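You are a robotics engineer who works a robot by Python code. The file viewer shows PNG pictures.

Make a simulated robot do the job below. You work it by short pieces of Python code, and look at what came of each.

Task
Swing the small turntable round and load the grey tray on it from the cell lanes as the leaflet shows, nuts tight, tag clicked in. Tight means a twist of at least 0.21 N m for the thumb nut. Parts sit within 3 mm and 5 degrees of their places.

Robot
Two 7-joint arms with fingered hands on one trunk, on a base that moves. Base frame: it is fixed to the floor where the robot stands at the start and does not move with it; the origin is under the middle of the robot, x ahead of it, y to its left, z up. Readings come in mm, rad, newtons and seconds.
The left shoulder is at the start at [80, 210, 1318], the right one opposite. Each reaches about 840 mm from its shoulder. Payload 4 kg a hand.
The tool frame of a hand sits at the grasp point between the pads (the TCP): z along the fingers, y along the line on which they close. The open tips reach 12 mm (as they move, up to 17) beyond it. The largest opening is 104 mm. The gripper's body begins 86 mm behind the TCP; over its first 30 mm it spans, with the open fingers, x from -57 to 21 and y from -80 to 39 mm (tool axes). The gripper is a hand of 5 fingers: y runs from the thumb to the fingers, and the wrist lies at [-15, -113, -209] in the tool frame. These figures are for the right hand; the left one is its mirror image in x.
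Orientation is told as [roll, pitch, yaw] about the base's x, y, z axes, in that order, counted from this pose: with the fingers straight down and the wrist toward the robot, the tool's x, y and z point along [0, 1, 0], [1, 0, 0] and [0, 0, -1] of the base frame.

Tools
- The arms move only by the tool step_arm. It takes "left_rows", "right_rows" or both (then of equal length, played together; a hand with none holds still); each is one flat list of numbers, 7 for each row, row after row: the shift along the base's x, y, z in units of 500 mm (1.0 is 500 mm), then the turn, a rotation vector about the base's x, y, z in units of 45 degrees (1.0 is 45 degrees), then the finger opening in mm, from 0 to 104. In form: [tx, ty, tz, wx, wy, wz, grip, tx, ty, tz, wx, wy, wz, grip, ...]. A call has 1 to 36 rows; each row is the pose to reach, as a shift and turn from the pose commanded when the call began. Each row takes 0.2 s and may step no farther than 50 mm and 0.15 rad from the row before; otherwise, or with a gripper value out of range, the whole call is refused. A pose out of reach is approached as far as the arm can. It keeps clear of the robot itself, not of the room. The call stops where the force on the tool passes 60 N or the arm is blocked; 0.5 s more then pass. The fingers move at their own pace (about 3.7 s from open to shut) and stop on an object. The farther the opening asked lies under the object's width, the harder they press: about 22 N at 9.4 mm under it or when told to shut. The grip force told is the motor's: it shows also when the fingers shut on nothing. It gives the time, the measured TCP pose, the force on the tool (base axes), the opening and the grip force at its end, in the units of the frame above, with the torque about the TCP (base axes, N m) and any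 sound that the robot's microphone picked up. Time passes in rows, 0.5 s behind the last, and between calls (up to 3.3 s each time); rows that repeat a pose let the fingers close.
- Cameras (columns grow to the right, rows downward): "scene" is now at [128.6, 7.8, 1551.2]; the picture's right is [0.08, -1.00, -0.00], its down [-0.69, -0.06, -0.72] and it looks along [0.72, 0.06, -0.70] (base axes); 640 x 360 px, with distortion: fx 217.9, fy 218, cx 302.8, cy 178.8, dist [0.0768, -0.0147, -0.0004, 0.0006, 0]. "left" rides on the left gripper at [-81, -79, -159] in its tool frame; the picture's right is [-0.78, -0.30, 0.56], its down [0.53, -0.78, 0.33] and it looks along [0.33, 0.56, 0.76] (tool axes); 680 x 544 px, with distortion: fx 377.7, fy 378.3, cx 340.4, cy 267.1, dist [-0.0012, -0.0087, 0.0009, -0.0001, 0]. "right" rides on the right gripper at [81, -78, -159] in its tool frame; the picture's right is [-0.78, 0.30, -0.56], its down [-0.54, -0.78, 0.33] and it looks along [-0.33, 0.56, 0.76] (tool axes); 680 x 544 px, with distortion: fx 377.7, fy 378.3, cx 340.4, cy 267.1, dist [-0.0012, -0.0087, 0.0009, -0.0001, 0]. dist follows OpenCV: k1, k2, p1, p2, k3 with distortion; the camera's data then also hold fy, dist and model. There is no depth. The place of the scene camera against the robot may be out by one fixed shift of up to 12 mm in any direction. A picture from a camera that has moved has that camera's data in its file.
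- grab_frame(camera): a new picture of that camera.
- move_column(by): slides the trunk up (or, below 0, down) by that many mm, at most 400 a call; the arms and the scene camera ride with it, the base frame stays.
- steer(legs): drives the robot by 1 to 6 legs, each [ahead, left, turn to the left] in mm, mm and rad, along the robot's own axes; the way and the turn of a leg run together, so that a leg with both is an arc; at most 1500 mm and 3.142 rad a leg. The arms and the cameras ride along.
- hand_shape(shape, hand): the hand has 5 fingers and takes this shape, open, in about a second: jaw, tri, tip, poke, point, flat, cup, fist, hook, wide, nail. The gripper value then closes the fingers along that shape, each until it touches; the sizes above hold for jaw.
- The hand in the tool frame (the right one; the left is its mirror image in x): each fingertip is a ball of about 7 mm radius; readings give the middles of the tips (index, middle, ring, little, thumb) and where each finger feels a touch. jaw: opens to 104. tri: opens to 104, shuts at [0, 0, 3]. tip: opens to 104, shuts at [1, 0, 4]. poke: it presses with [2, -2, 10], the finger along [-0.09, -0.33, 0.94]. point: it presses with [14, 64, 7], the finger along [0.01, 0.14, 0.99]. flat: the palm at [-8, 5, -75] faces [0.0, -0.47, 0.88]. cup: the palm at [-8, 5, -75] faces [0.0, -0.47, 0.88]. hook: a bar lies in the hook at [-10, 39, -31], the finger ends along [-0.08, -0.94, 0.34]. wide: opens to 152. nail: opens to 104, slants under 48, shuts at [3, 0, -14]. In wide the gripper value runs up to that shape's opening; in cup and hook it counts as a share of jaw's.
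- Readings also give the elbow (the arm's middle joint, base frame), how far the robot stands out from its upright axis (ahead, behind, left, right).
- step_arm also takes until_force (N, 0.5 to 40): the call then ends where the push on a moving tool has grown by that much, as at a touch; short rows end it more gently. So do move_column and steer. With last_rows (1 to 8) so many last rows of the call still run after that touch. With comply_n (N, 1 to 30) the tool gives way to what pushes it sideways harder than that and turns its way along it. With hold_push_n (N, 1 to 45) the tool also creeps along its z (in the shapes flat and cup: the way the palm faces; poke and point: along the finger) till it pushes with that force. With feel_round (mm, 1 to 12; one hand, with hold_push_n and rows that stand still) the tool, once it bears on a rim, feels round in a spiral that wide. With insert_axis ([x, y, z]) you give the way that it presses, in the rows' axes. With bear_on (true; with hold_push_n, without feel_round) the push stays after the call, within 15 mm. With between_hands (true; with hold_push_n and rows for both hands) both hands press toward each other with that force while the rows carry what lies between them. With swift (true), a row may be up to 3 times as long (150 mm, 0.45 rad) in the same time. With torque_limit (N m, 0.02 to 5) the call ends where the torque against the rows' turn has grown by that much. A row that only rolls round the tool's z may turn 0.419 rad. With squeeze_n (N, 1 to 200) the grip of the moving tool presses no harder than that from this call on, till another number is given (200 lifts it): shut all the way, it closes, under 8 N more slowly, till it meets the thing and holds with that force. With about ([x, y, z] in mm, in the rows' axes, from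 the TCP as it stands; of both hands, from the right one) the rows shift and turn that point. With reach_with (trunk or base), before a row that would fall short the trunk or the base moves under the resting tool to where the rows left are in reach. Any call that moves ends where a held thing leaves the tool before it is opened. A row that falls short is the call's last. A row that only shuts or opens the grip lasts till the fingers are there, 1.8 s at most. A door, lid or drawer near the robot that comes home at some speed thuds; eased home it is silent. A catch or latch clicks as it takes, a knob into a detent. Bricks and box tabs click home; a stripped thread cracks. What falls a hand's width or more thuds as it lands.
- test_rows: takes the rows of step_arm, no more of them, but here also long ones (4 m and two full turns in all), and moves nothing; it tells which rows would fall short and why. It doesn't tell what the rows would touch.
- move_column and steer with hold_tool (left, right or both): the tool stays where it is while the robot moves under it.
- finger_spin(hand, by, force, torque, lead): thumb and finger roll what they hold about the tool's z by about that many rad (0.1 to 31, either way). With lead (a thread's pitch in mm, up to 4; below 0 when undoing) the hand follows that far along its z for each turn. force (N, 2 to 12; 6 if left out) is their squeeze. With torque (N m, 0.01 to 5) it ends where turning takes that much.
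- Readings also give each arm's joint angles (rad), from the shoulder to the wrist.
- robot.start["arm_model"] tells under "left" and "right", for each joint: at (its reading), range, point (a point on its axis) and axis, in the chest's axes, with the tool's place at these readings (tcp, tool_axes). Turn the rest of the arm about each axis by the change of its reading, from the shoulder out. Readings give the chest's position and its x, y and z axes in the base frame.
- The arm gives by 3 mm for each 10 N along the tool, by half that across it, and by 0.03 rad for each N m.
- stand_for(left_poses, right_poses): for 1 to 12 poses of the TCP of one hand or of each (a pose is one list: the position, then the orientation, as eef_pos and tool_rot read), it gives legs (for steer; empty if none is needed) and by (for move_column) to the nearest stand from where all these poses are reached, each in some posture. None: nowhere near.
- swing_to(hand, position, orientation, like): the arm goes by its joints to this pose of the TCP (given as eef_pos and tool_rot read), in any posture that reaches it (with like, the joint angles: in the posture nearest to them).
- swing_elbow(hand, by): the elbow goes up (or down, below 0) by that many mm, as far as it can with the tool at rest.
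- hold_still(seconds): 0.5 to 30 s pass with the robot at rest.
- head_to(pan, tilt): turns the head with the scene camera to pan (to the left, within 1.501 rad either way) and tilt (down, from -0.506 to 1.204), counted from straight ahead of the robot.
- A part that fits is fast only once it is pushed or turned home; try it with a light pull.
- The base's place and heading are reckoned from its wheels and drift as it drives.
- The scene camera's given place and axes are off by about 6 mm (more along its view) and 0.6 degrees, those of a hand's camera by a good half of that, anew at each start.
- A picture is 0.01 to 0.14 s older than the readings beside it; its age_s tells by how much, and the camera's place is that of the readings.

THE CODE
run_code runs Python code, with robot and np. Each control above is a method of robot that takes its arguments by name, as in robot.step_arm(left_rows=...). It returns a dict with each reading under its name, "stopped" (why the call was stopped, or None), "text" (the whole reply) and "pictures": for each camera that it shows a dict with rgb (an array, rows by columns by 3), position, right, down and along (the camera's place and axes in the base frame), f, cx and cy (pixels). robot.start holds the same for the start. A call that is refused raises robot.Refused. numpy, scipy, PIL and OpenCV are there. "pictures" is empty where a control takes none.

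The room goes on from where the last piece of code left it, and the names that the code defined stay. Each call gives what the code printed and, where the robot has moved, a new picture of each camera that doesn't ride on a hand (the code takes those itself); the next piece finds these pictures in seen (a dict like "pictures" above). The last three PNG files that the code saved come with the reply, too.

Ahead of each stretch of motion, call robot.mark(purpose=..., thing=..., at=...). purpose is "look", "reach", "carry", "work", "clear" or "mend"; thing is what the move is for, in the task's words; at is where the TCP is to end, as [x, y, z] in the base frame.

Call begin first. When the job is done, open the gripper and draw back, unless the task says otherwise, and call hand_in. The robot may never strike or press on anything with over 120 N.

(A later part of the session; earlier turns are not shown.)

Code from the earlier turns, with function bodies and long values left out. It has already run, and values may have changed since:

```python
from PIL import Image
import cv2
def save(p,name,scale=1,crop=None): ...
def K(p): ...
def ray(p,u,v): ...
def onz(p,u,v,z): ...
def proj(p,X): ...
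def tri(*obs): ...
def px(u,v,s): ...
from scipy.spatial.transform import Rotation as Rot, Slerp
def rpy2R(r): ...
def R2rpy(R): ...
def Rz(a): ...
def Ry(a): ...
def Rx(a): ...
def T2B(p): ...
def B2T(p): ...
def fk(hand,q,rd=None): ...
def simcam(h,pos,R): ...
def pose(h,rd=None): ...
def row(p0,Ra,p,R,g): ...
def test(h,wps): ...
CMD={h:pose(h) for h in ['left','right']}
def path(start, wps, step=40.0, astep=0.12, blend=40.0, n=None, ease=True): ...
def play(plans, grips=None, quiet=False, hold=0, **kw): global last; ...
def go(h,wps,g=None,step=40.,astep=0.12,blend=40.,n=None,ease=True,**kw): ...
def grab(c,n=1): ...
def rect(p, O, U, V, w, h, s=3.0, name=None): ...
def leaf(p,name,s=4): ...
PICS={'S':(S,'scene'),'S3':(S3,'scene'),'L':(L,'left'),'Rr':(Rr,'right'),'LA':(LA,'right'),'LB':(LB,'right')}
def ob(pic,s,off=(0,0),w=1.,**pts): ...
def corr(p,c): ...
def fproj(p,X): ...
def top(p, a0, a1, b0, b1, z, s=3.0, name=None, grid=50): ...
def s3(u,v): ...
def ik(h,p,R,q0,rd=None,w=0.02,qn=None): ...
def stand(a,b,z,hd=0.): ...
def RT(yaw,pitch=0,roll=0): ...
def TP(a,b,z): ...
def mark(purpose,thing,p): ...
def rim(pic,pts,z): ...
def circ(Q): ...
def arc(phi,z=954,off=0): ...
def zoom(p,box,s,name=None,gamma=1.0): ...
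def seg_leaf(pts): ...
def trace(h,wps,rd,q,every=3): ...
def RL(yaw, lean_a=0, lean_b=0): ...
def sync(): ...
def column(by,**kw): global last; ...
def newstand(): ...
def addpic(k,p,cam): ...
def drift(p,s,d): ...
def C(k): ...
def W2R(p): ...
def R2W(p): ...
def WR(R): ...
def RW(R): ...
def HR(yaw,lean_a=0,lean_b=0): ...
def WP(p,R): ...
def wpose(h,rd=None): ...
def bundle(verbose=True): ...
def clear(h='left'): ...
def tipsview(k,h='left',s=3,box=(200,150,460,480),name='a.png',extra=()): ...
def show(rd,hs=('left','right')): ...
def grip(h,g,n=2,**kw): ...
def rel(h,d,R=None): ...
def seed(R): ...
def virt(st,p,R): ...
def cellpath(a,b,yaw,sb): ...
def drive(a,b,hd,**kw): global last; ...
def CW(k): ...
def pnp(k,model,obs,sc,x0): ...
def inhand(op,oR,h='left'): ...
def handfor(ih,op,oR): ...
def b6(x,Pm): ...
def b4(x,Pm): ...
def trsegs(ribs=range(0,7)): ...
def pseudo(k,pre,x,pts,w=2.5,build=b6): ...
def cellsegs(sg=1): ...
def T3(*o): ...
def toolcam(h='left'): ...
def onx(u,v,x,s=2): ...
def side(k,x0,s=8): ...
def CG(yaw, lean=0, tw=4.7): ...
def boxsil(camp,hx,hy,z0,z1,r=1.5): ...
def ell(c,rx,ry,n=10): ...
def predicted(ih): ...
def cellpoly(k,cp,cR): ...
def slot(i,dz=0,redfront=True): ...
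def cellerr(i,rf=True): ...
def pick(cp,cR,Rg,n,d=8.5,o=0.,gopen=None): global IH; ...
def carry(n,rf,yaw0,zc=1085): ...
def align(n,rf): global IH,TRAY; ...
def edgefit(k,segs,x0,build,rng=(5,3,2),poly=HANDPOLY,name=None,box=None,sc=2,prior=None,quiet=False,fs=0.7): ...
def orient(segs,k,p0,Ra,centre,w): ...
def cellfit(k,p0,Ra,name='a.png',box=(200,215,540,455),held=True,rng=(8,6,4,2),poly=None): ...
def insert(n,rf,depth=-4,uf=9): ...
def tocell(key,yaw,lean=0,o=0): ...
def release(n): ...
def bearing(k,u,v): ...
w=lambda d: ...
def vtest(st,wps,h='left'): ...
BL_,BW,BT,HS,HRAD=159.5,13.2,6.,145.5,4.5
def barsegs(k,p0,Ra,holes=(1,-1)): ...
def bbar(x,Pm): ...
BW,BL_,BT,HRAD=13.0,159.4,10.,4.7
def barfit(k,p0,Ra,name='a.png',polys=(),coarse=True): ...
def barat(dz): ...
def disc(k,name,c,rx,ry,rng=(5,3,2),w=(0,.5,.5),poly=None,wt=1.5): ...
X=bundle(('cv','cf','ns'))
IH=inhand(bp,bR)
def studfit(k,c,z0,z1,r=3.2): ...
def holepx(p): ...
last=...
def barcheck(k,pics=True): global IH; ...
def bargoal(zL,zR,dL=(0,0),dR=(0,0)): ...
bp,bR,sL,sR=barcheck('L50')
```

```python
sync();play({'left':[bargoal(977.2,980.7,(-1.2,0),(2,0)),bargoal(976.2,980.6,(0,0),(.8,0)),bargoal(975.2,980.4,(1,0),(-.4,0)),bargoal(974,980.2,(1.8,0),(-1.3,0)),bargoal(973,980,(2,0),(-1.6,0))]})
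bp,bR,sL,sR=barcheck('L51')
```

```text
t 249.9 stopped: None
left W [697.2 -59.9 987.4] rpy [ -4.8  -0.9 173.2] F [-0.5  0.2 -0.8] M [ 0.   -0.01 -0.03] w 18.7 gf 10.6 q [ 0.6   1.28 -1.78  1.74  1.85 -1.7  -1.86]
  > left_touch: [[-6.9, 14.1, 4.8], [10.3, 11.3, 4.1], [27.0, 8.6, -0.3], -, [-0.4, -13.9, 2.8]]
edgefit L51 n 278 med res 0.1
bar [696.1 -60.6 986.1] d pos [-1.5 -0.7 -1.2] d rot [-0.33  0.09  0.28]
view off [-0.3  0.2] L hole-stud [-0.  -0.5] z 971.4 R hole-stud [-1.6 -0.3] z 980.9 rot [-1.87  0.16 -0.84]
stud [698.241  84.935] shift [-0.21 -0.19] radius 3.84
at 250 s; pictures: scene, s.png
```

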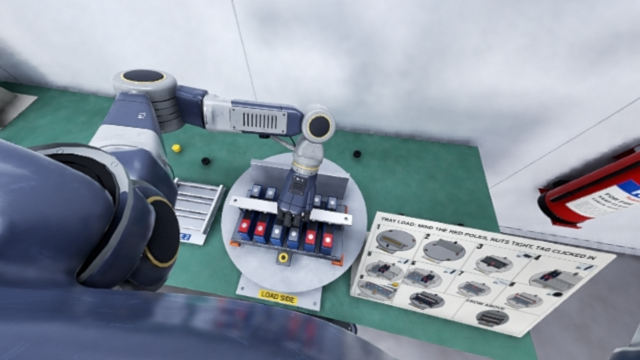

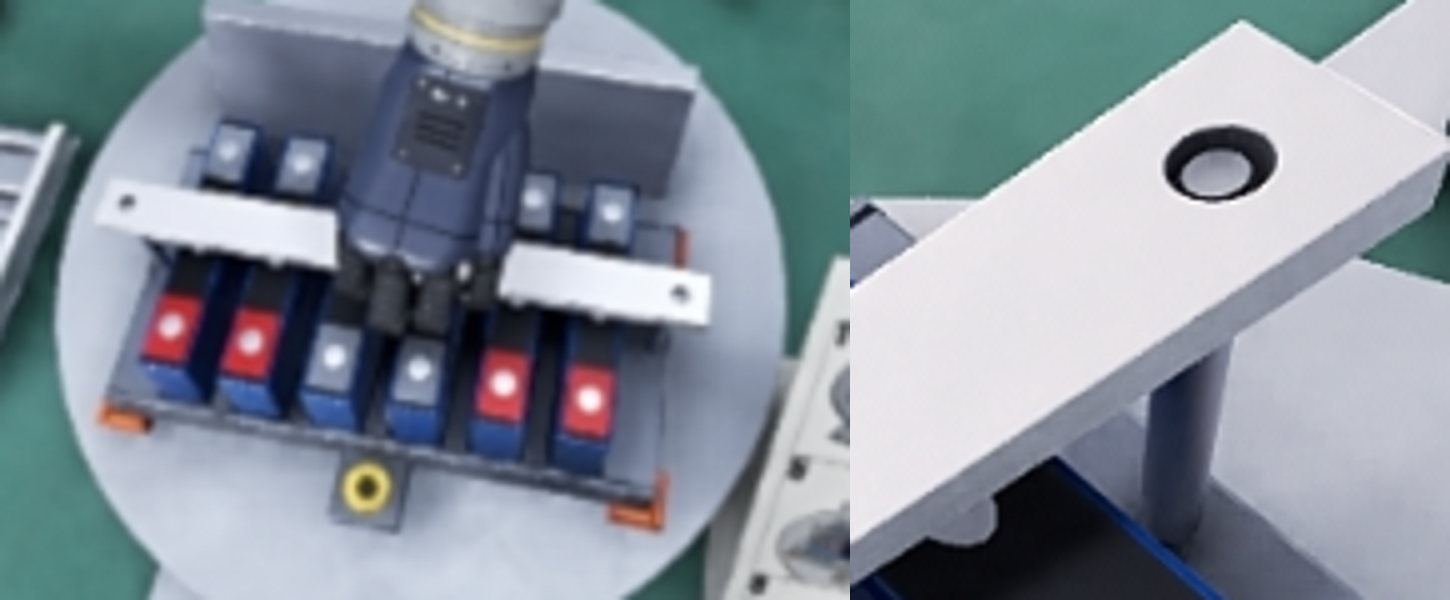

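```python
sync();play({'left':[bargoal(971,980.5),bargoal(970.5,979.5),bargoal(970,977),bargoal(969.5,974)]})
bp,bR,sL,sR=barcheck('L52')
```

```text
t 251.0 stopped: None
left W [697.4 -59.8 983.3] rpy [ -5.7  -0.8 173.8] F [ 0.2 -0.  -1.6] M [-0.   -0.02 -0.01] w 18.7 gf 10.5 q [ 0.59  1.29 -1.79  1.73  1.85 -1.7  -1.86]
  > left_touch: [[-7.0, 13.3, 4.3], [10.0, 11.4, 4.3], [27.4, 9.2, 0.5], -, [0.0, -13.7, 2.6]]
edgefit L52 n 277 med res 0.1
bar [698.3 -59.9 982.4] d pos [2.  0.6 0.4] d rot [-0.03  0.15  0.05]
view off [0.4 0.2] L hole-stud [-0.   0.5] z 969.9 R hole-stud [1.5 0.5] z 974.9 rot [-0.99  0.14 -0.23]
stud [698.896  84.901] shift [-0.06 -0.05] radius 3.82
at 251 s; pictures: scene, s.png
```

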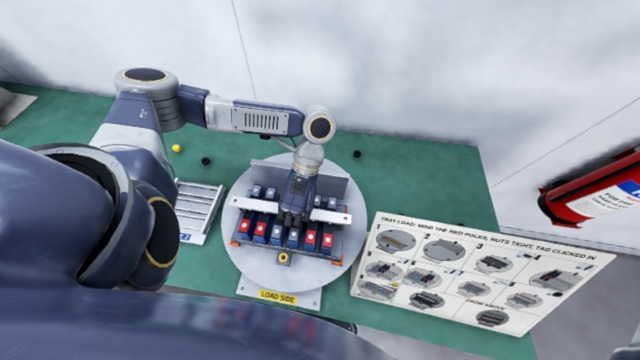

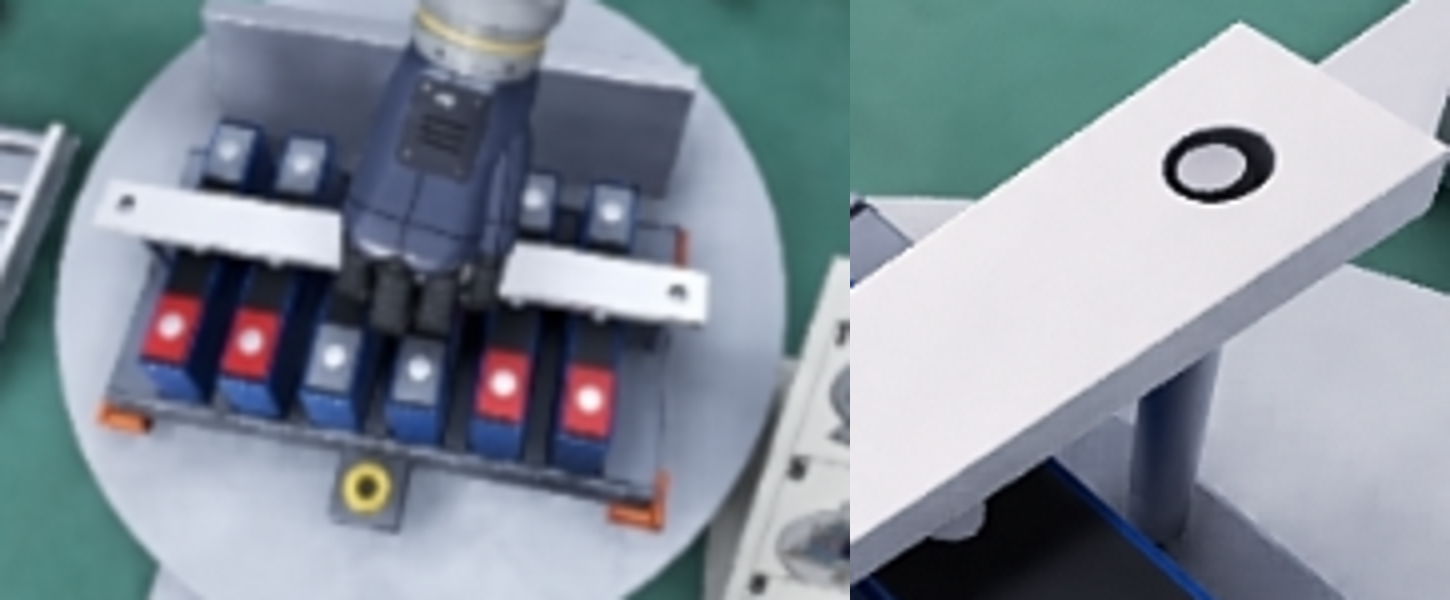

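```python
sync();go('left',[bargoal(965,965.5,(0,0),(.7,0)),bargoal(952,952,(0,0),(.7,0))],step=3,blend=1,ease=False,until_force=5)
bp,bR,sL,sR=barcheck('L53')
```

```text
t 252.8 stopped: stopped in row 7 (left hand): the force on the tool changed by as much as was asked; the commanded pose now lies on the row's line, as far along as the tool got
left W [697.4 -62.  971.3] rpy [ -6.6  -0.6 173.4] F [0.4 0.6 0.1] M [-0.    0.01  0.05] w 18.9 gf 10.7 q [ 0.57  1.26 -1.82  1.71  1.82 -1.69 -1.86]
  > left_touch: [[-7.1, 12.9, 4.3], [10.3, 11.6, 3.6], [26.2, 9.2, 0.1], -, [-0.5, -13.5, 3.3]]
  > stopped in row 7 (left hand): the force on the tool changed by as much as was asked; the commanded pose now lies on the row's line, as far along as the tool got
edgefit L53 n 272 med res 0.1
bar [697.2 -61.2 969.6] d pos [-1.1  1.  -0.8] d rot [ 0.15 -0.1   0.08]
view off [0.4 0.1] L hole-stud [-0.2 -0.4] z 959.9 R hole-stud [-0.3 -0.4] z 959.3 rot [ 0.11 -0.28 -0.56]
stud [698.863  84.767] shift [-0.4  -0.34] radius 3.82
at 253 s; pictures: scene, s.png
```

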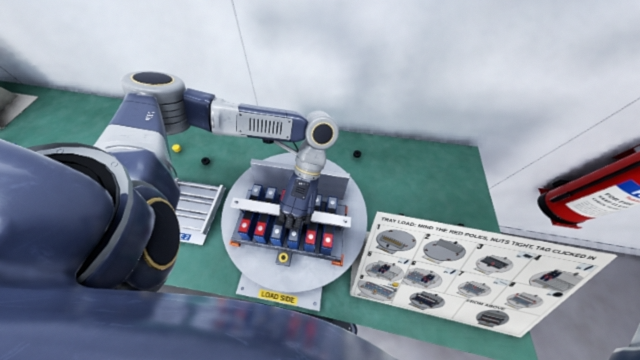

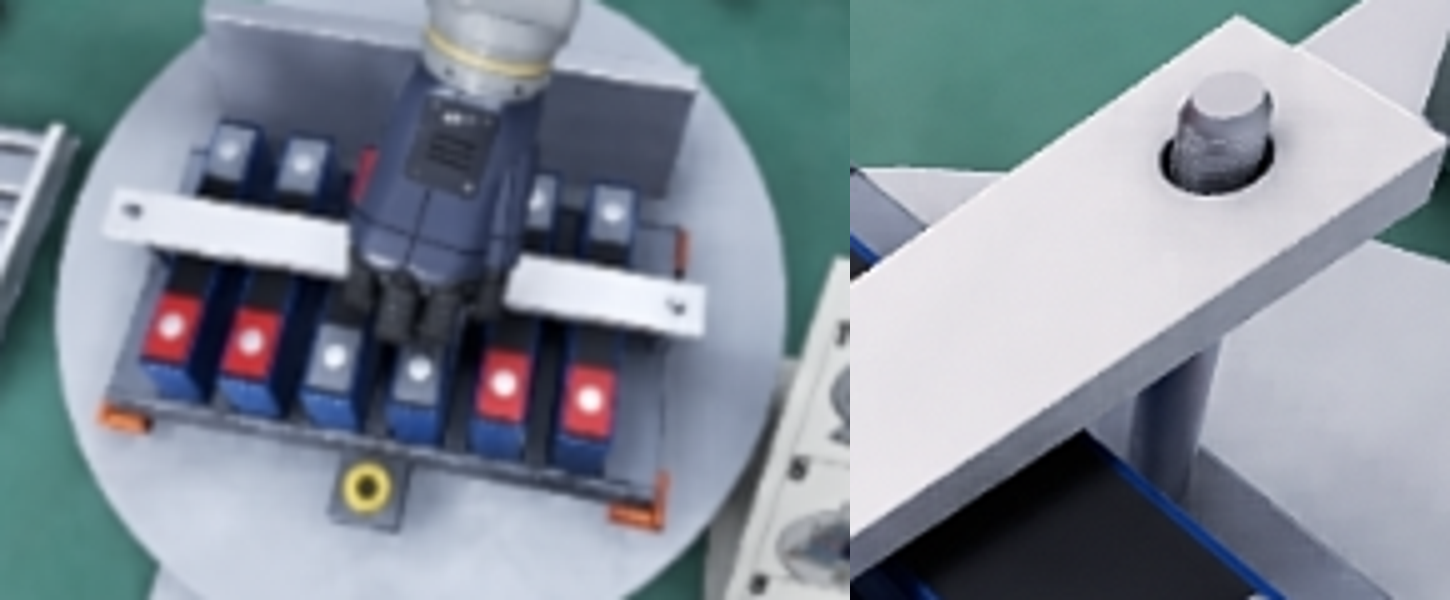

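```python
sync();go('left',[rel('left',(0.2,0.4,-6.5))],step=1.5,ease=False,until_force=7)
bp,bR,sL,sR=barcheck('L54',False)
zoom(PICS['L54'][0],(300,100,680,420),4,'l.png',.8);
```

```text
t 254.4 stopped: stopped in row 5 (left hand): the force on the tool changed by as much as was asked; the commanded pose now lies on the row's line, as far along as the tool got
left W [697.7 -61.8 969. ] rpy [ -6.6  -0.6 173.4] F [ 0.2 -0.3 -2.1] M [ 0.01 -0.04  0.01] w 19.1 gf 11.3 q [ 0.57  1.26 -1.82  1.71  1.82 -1.69 -1.86]
  > left_touch: [[-7.2, 13.7, 3.9], [10.7, 11.3, 4.1], [26.2, 8.7, -0.4], -, [0.0, -13.9, 2.6]]
  > stopped in row 5 (left hand): the force on the tool changed by as much as was asked; the commanded pose now lies on the row's line, as far along as the tool got
edgefit L54 n 276 med res 0.1
bar [697.4 -61.  968.3] d pos [-0.1 -0.   0.9] d rot [ 0.75 -0.13  0.  ]
view off [1.5 0.1] L hole-stud [-1.2 -0.2] z 960.4 R hole-stud [-1.3 -0.1] z 956.1 rot [ 0.85 -0.41 -0.56]
stud [700.044  84.802] shift [-0.56 -0.47] radius 3.81
at 254 s; pictures: scene, l.png
```

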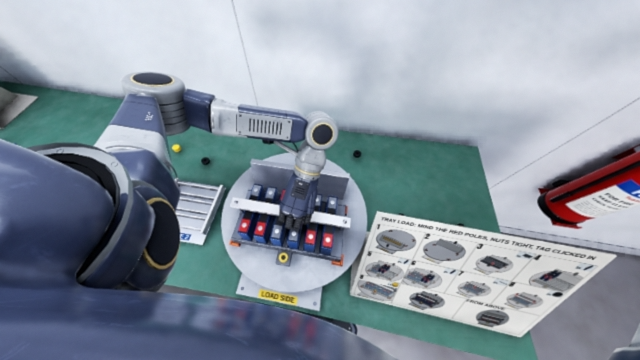

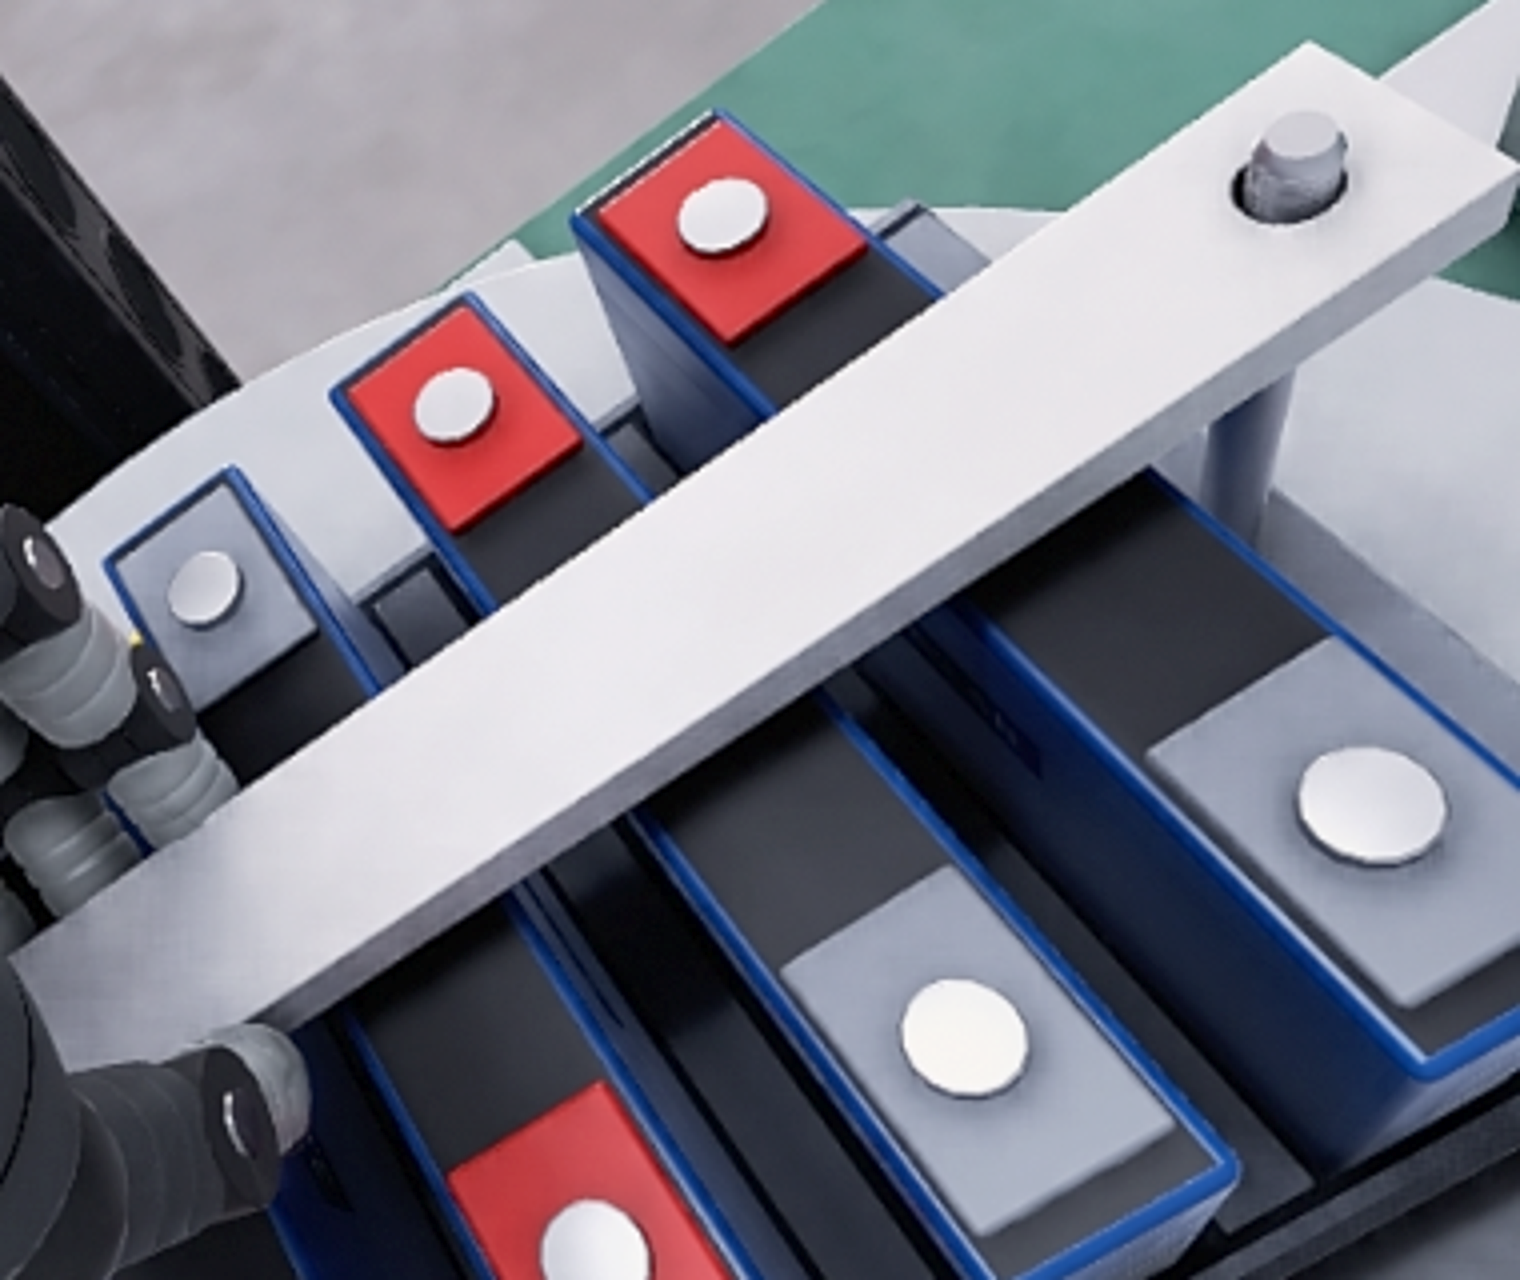

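```python
sync();play({'left':[bargoal(960,956.3,(-.3,0),(-.6,0)),bargoal(958.5,956.2,(.4,0),(-.6,0)),bargoal(956.5,956,(.6,0),(-.6,0)),bargoal(955,955.5,(.6,0),(-.6,0))]})
bp,bR,sL,sR=barcheck('L55')
```

```text
t 255.4 stopped: None
left W [697.6 -61.2 966.8] rpy [ -6.1  -1.2 173.5] F [-1.2  0.5  0.1] M [0.02 0.04 0.  ] w 18.5 gf 11.1 q [ 0.58  1.25 -1.82  1.69  1.81 -1.69 -1.88]
  > left_touch: [[-6.8, 12.2, 4.7], [11.4, 11.3, 6.9], [26.8, 9.7, -0.5], -, [-0.4, -13.6, 3.7]]
edgefit L55 n 279 med res 0.1
bar [698.1 -59.8 965.5] d pos [ 0.8  0.6 -0.6] d rot [1.29 0.24 0.1 ]
view off [0.8 1.3] L hole-stud [-0.3 -0.1] z 959.6 R hole-stud [0.3 0.1] z 951.3 rot [ 1.65  0.52 -0.39]
stud [699.329  86.032] shift [-0.44 -0.4 ] radius 3.82
at 255 s; pictures: scene, s.png
```

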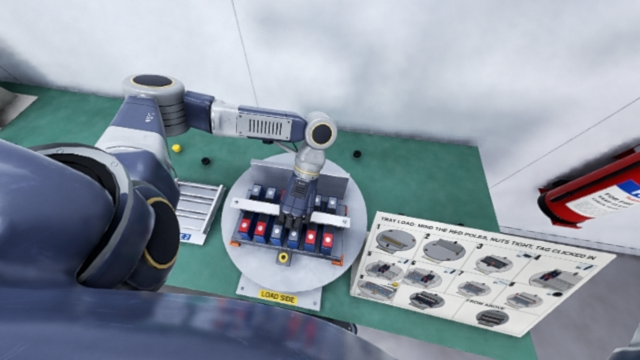

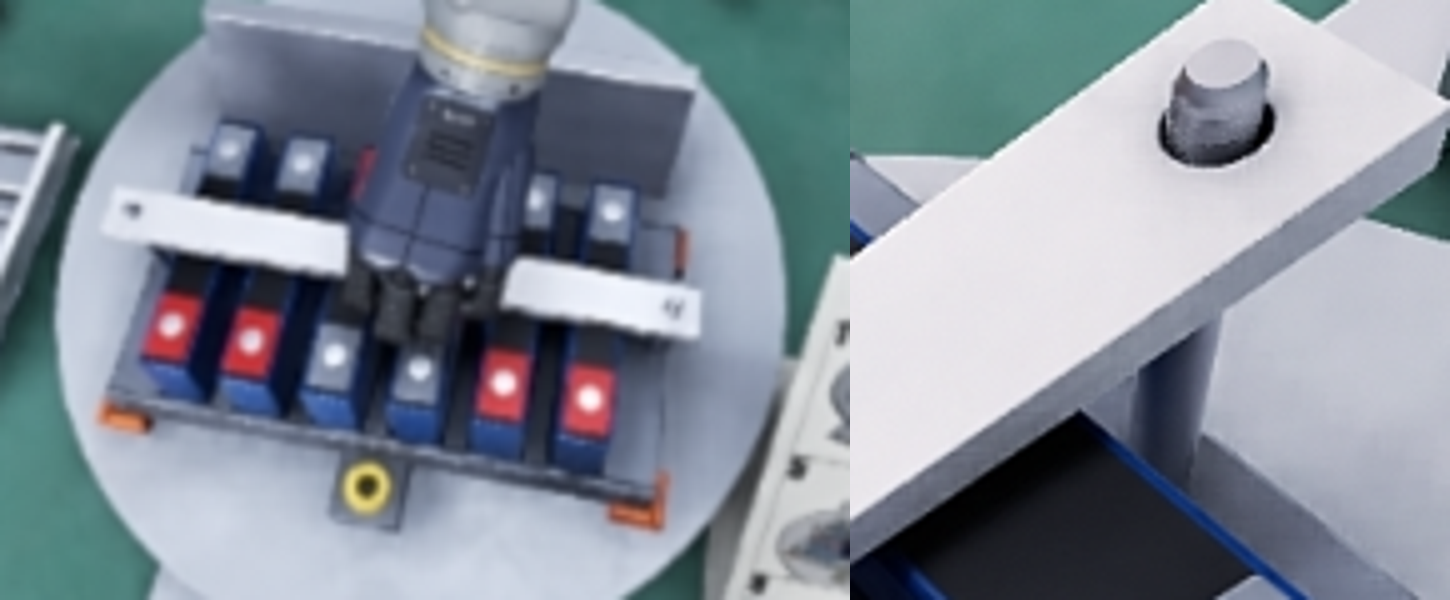

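```python
ims=[]
for k in ('L52','L53','L54','L55'):
    ims.append(zoom(PICS[k][0],(585,108,660,172),10,None,.7))
Image.fromarray(np.vstack([np.hstack(ims[:2]),np.hstack(ims[2:])])).save('a.png')
hT=bp+bR@[0,HS,0];print(hT,bp+bR@[0,HS,-BT],CW('L55')['position'])
Image.fromarray(np.hstack([top(C('L55'),684,714,70,100,z,24,None,2) for z in (hT[2],979)])).save('b.png')
```

```text
[699.081  85.673 969.641] [698.991  85.961 959.646] [ 783.298   -7.591 1125.728]
at 255 s; pictures: a.png, b.png
```

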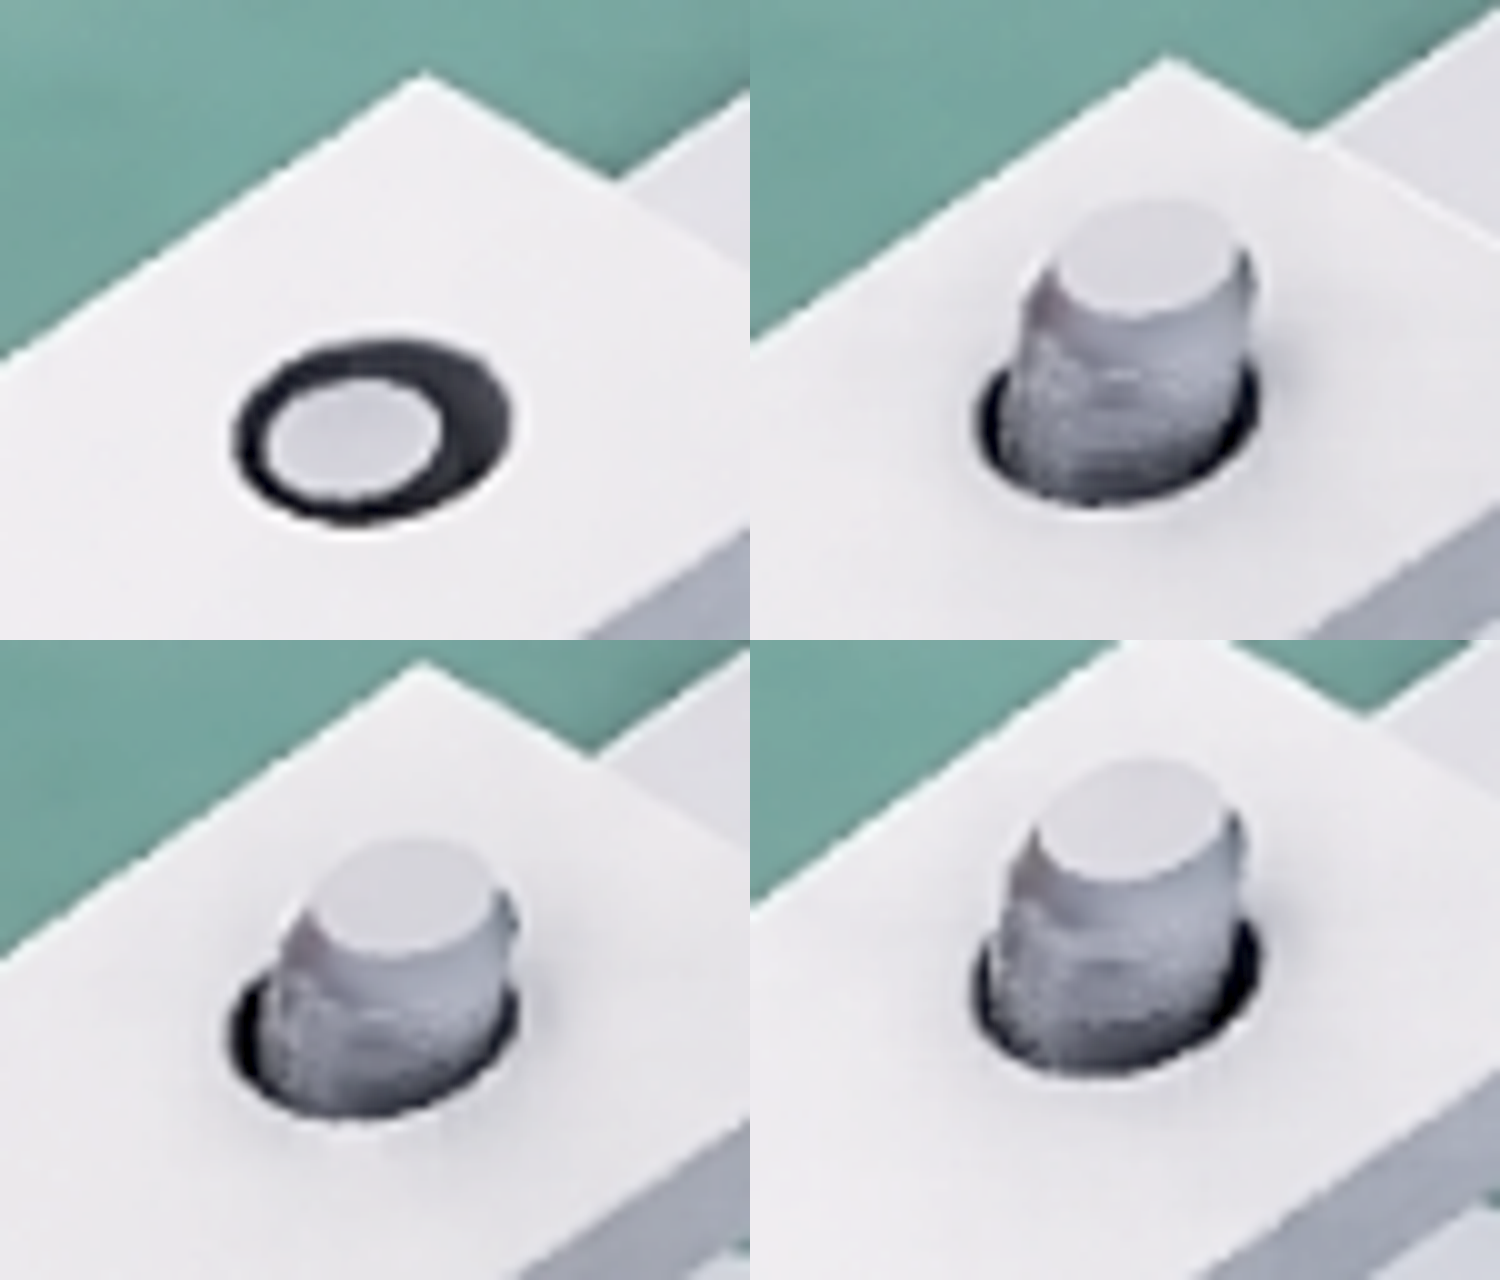

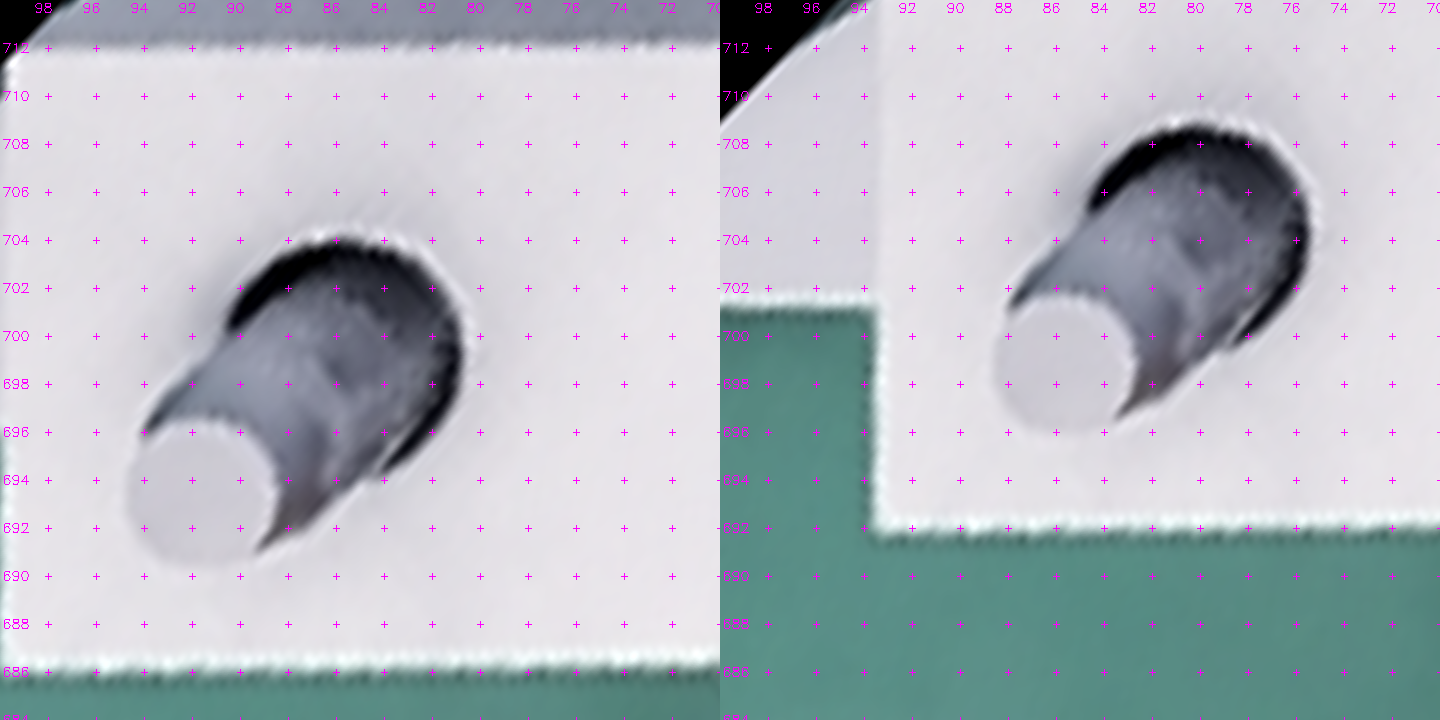

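```python
import inspect
bp,bR,sL,sR=barcheck('L56')
save(PICS['L56'][0],'l.png',2); save(PICS['SL56'][0],'sc.png',2)
print(bp, np.degrees(Rot.from_matrix(bR).as_rotvec()))
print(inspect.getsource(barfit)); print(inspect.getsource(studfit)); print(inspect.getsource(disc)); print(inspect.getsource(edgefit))
```

```text
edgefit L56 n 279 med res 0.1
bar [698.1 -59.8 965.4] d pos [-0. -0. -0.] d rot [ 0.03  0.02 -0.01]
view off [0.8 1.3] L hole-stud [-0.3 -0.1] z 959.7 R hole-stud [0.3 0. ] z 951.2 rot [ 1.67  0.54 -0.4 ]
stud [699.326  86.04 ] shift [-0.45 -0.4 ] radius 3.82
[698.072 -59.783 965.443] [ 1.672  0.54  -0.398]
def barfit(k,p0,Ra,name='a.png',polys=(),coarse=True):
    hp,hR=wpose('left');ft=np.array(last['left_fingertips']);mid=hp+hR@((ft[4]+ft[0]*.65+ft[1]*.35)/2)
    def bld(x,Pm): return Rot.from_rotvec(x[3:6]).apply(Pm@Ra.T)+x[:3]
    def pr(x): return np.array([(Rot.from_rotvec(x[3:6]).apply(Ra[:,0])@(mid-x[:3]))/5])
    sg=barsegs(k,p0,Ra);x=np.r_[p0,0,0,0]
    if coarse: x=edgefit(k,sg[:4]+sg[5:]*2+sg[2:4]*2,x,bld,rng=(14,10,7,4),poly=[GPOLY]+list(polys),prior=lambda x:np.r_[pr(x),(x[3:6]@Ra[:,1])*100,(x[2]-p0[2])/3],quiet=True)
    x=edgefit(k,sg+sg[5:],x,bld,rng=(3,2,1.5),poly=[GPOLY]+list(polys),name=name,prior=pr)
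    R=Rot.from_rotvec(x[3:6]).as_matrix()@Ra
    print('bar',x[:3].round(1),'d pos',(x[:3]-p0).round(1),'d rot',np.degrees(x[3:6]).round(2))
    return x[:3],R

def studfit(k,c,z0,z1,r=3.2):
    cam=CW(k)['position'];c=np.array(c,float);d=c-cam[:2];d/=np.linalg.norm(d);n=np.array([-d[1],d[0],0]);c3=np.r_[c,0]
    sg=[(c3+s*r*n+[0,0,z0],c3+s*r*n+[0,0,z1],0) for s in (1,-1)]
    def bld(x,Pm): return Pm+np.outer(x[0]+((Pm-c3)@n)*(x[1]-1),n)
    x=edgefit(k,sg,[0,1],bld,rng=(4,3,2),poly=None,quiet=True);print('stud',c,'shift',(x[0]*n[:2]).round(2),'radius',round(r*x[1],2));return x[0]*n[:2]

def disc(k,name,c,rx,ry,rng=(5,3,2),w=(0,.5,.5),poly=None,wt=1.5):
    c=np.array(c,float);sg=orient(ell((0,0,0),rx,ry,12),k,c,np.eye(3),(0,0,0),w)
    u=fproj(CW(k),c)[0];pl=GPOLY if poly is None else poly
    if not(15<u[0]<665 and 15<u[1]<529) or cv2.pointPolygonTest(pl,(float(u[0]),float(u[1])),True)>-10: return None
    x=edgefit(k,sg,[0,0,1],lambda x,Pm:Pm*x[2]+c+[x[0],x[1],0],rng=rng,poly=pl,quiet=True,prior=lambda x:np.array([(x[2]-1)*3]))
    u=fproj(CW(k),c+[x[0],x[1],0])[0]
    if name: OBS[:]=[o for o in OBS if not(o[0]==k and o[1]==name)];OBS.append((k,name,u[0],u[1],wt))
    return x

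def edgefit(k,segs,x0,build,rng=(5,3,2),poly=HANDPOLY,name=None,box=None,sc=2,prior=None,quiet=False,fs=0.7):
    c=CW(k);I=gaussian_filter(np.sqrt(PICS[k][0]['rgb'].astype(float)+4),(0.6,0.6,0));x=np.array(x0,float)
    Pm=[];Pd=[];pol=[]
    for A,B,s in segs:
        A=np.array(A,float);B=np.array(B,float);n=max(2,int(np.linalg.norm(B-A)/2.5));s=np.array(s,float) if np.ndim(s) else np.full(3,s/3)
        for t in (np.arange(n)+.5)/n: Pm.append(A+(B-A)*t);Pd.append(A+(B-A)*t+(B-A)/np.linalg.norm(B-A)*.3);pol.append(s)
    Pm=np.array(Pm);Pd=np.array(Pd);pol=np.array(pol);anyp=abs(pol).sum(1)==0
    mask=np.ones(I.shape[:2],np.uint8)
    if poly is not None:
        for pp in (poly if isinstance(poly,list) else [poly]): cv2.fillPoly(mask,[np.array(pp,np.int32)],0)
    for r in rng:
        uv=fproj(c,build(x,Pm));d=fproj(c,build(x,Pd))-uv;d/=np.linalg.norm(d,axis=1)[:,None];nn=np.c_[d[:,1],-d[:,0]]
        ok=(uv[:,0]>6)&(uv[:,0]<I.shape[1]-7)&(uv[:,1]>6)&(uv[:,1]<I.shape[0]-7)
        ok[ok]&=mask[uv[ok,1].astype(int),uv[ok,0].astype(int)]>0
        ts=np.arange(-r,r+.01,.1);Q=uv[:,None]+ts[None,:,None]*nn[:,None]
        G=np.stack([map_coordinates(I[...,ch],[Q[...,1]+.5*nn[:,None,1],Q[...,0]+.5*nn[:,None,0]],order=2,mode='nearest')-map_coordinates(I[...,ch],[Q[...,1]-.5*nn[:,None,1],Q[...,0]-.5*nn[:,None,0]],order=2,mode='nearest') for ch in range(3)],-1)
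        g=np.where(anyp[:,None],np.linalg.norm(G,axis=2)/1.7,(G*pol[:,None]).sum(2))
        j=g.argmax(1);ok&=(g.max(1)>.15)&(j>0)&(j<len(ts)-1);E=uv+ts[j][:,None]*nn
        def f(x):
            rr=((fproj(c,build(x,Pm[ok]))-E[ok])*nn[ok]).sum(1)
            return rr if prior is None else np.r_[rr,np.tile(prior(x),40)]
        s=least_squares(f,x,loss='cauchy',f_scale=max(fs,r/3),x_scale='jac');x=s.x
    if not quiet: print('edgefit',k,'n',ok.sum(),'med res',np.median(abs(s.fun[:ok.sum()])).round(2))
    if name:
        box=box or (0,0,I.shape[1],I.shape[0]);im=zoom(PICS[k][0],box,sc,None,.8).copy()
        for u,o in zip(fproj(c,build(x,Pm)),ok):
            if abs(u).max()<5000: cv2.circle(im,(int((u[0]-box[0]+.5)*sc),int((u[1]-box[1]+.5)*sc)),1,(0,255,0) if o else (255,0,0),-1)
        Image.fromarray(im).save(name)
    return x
at 255 s; pictures: s.png, l.png, sc.png
```

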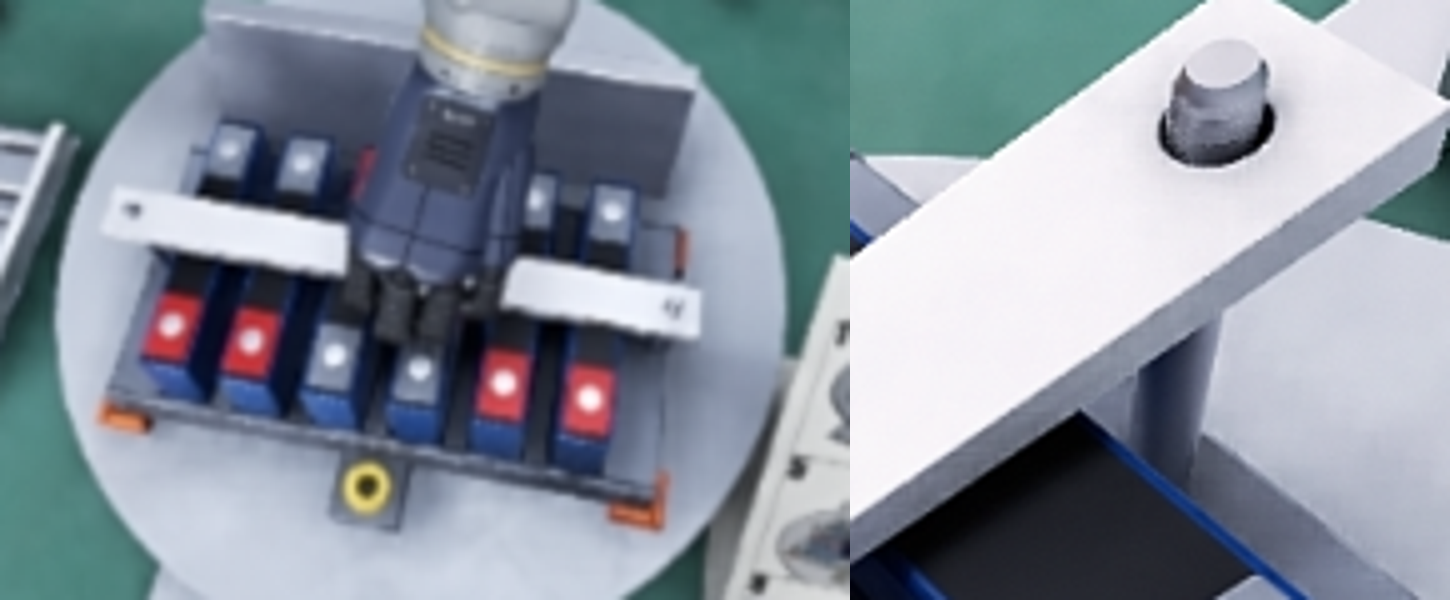

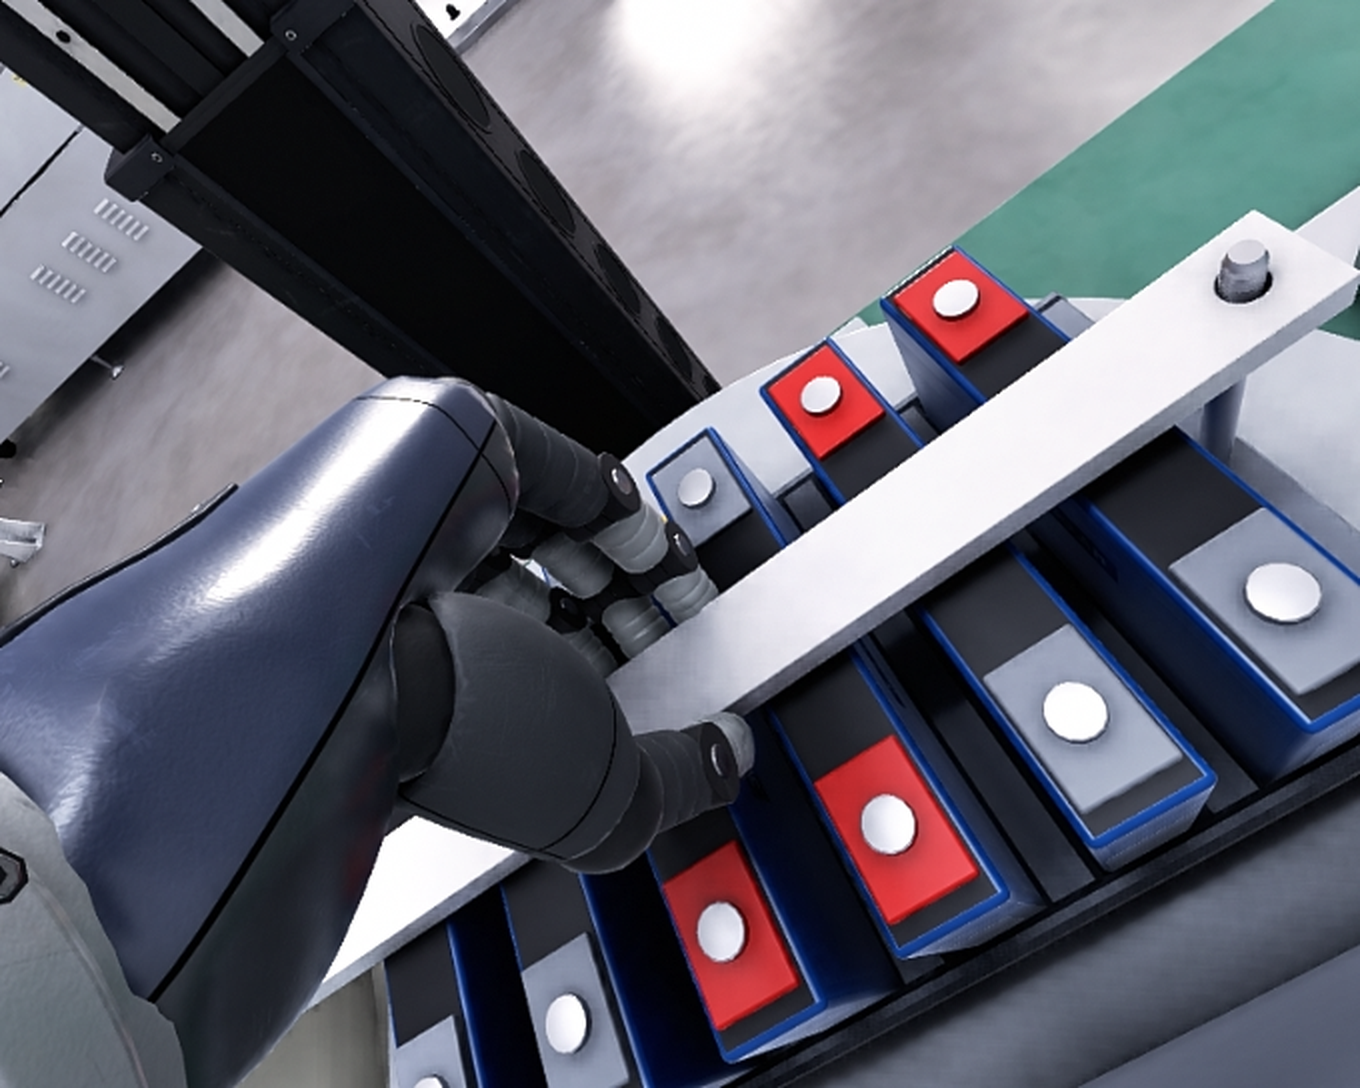

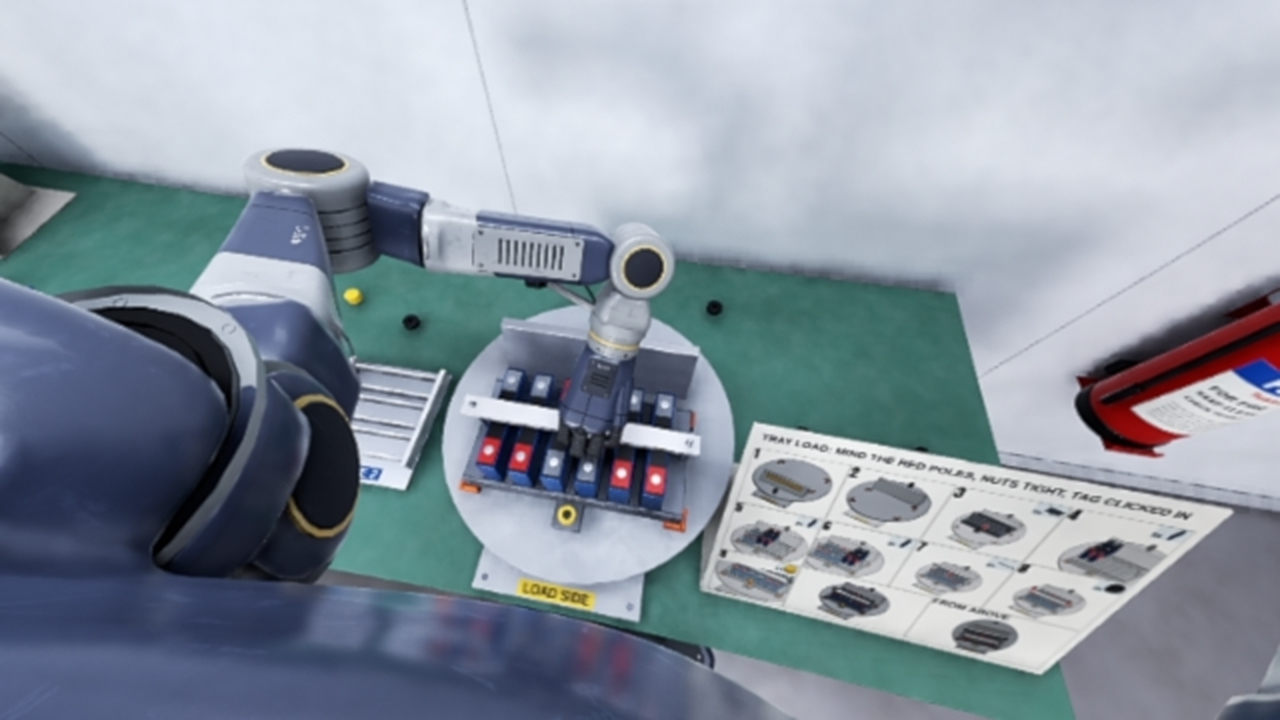

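```python
mark('carry','bar',CMD['left'][0])
rd=grip('left',26,2,squeeze_n=200)
print(last['left_fingertips'],last['left_touch'])
bp,bR,sL,sR=barcheck('L57')
```

```text
t 256.5 stopped: None
left W [699.5 -61.7 966. ] rpy [ -5.7  -1.  173.5] F [0.4 0.2 0.9] M [ 0.01 -0.02  0.04] w 24.7 gf 0.1 q [ 0.58  1.25 -1.82  1.7   1.81 -1.69 -1.88]
  > left_mean force: [-0.56, 0.31, 0.63]
  > left_touch: [-, [14.8, 18.0, 12.2], -, -, -]
  > right_mean force: [-0.14, -0.02, 0.1]
[[-7.3, 21.1, 3.8], [11.2, 20.1, 4.6], [26.6, 17.9, 0.2], [42.3, 15.6, -11.6], [-0.1, -22.5, 3.1]] [None, [14.8, 18.0, 12.2], None, None, None]
edgefit L57 n 274 med res 0.1
bar [698.4 -61.9 965.4] d pos [-1.6 -1.6  0.7] d rot [ 0.42 -0.22  0.05]
view off [ 0.9 -1. ] L hole-stud [-0.2  0.1] z 959.6 R hole-stud [0.8 0.2] z 951.1 rot [ 1.67  0.2  -0.34]
stud [699.372  83.699] shift [-0.21 -0.19] radius 3.81
at 257 s; pictures: scene, s.png
```

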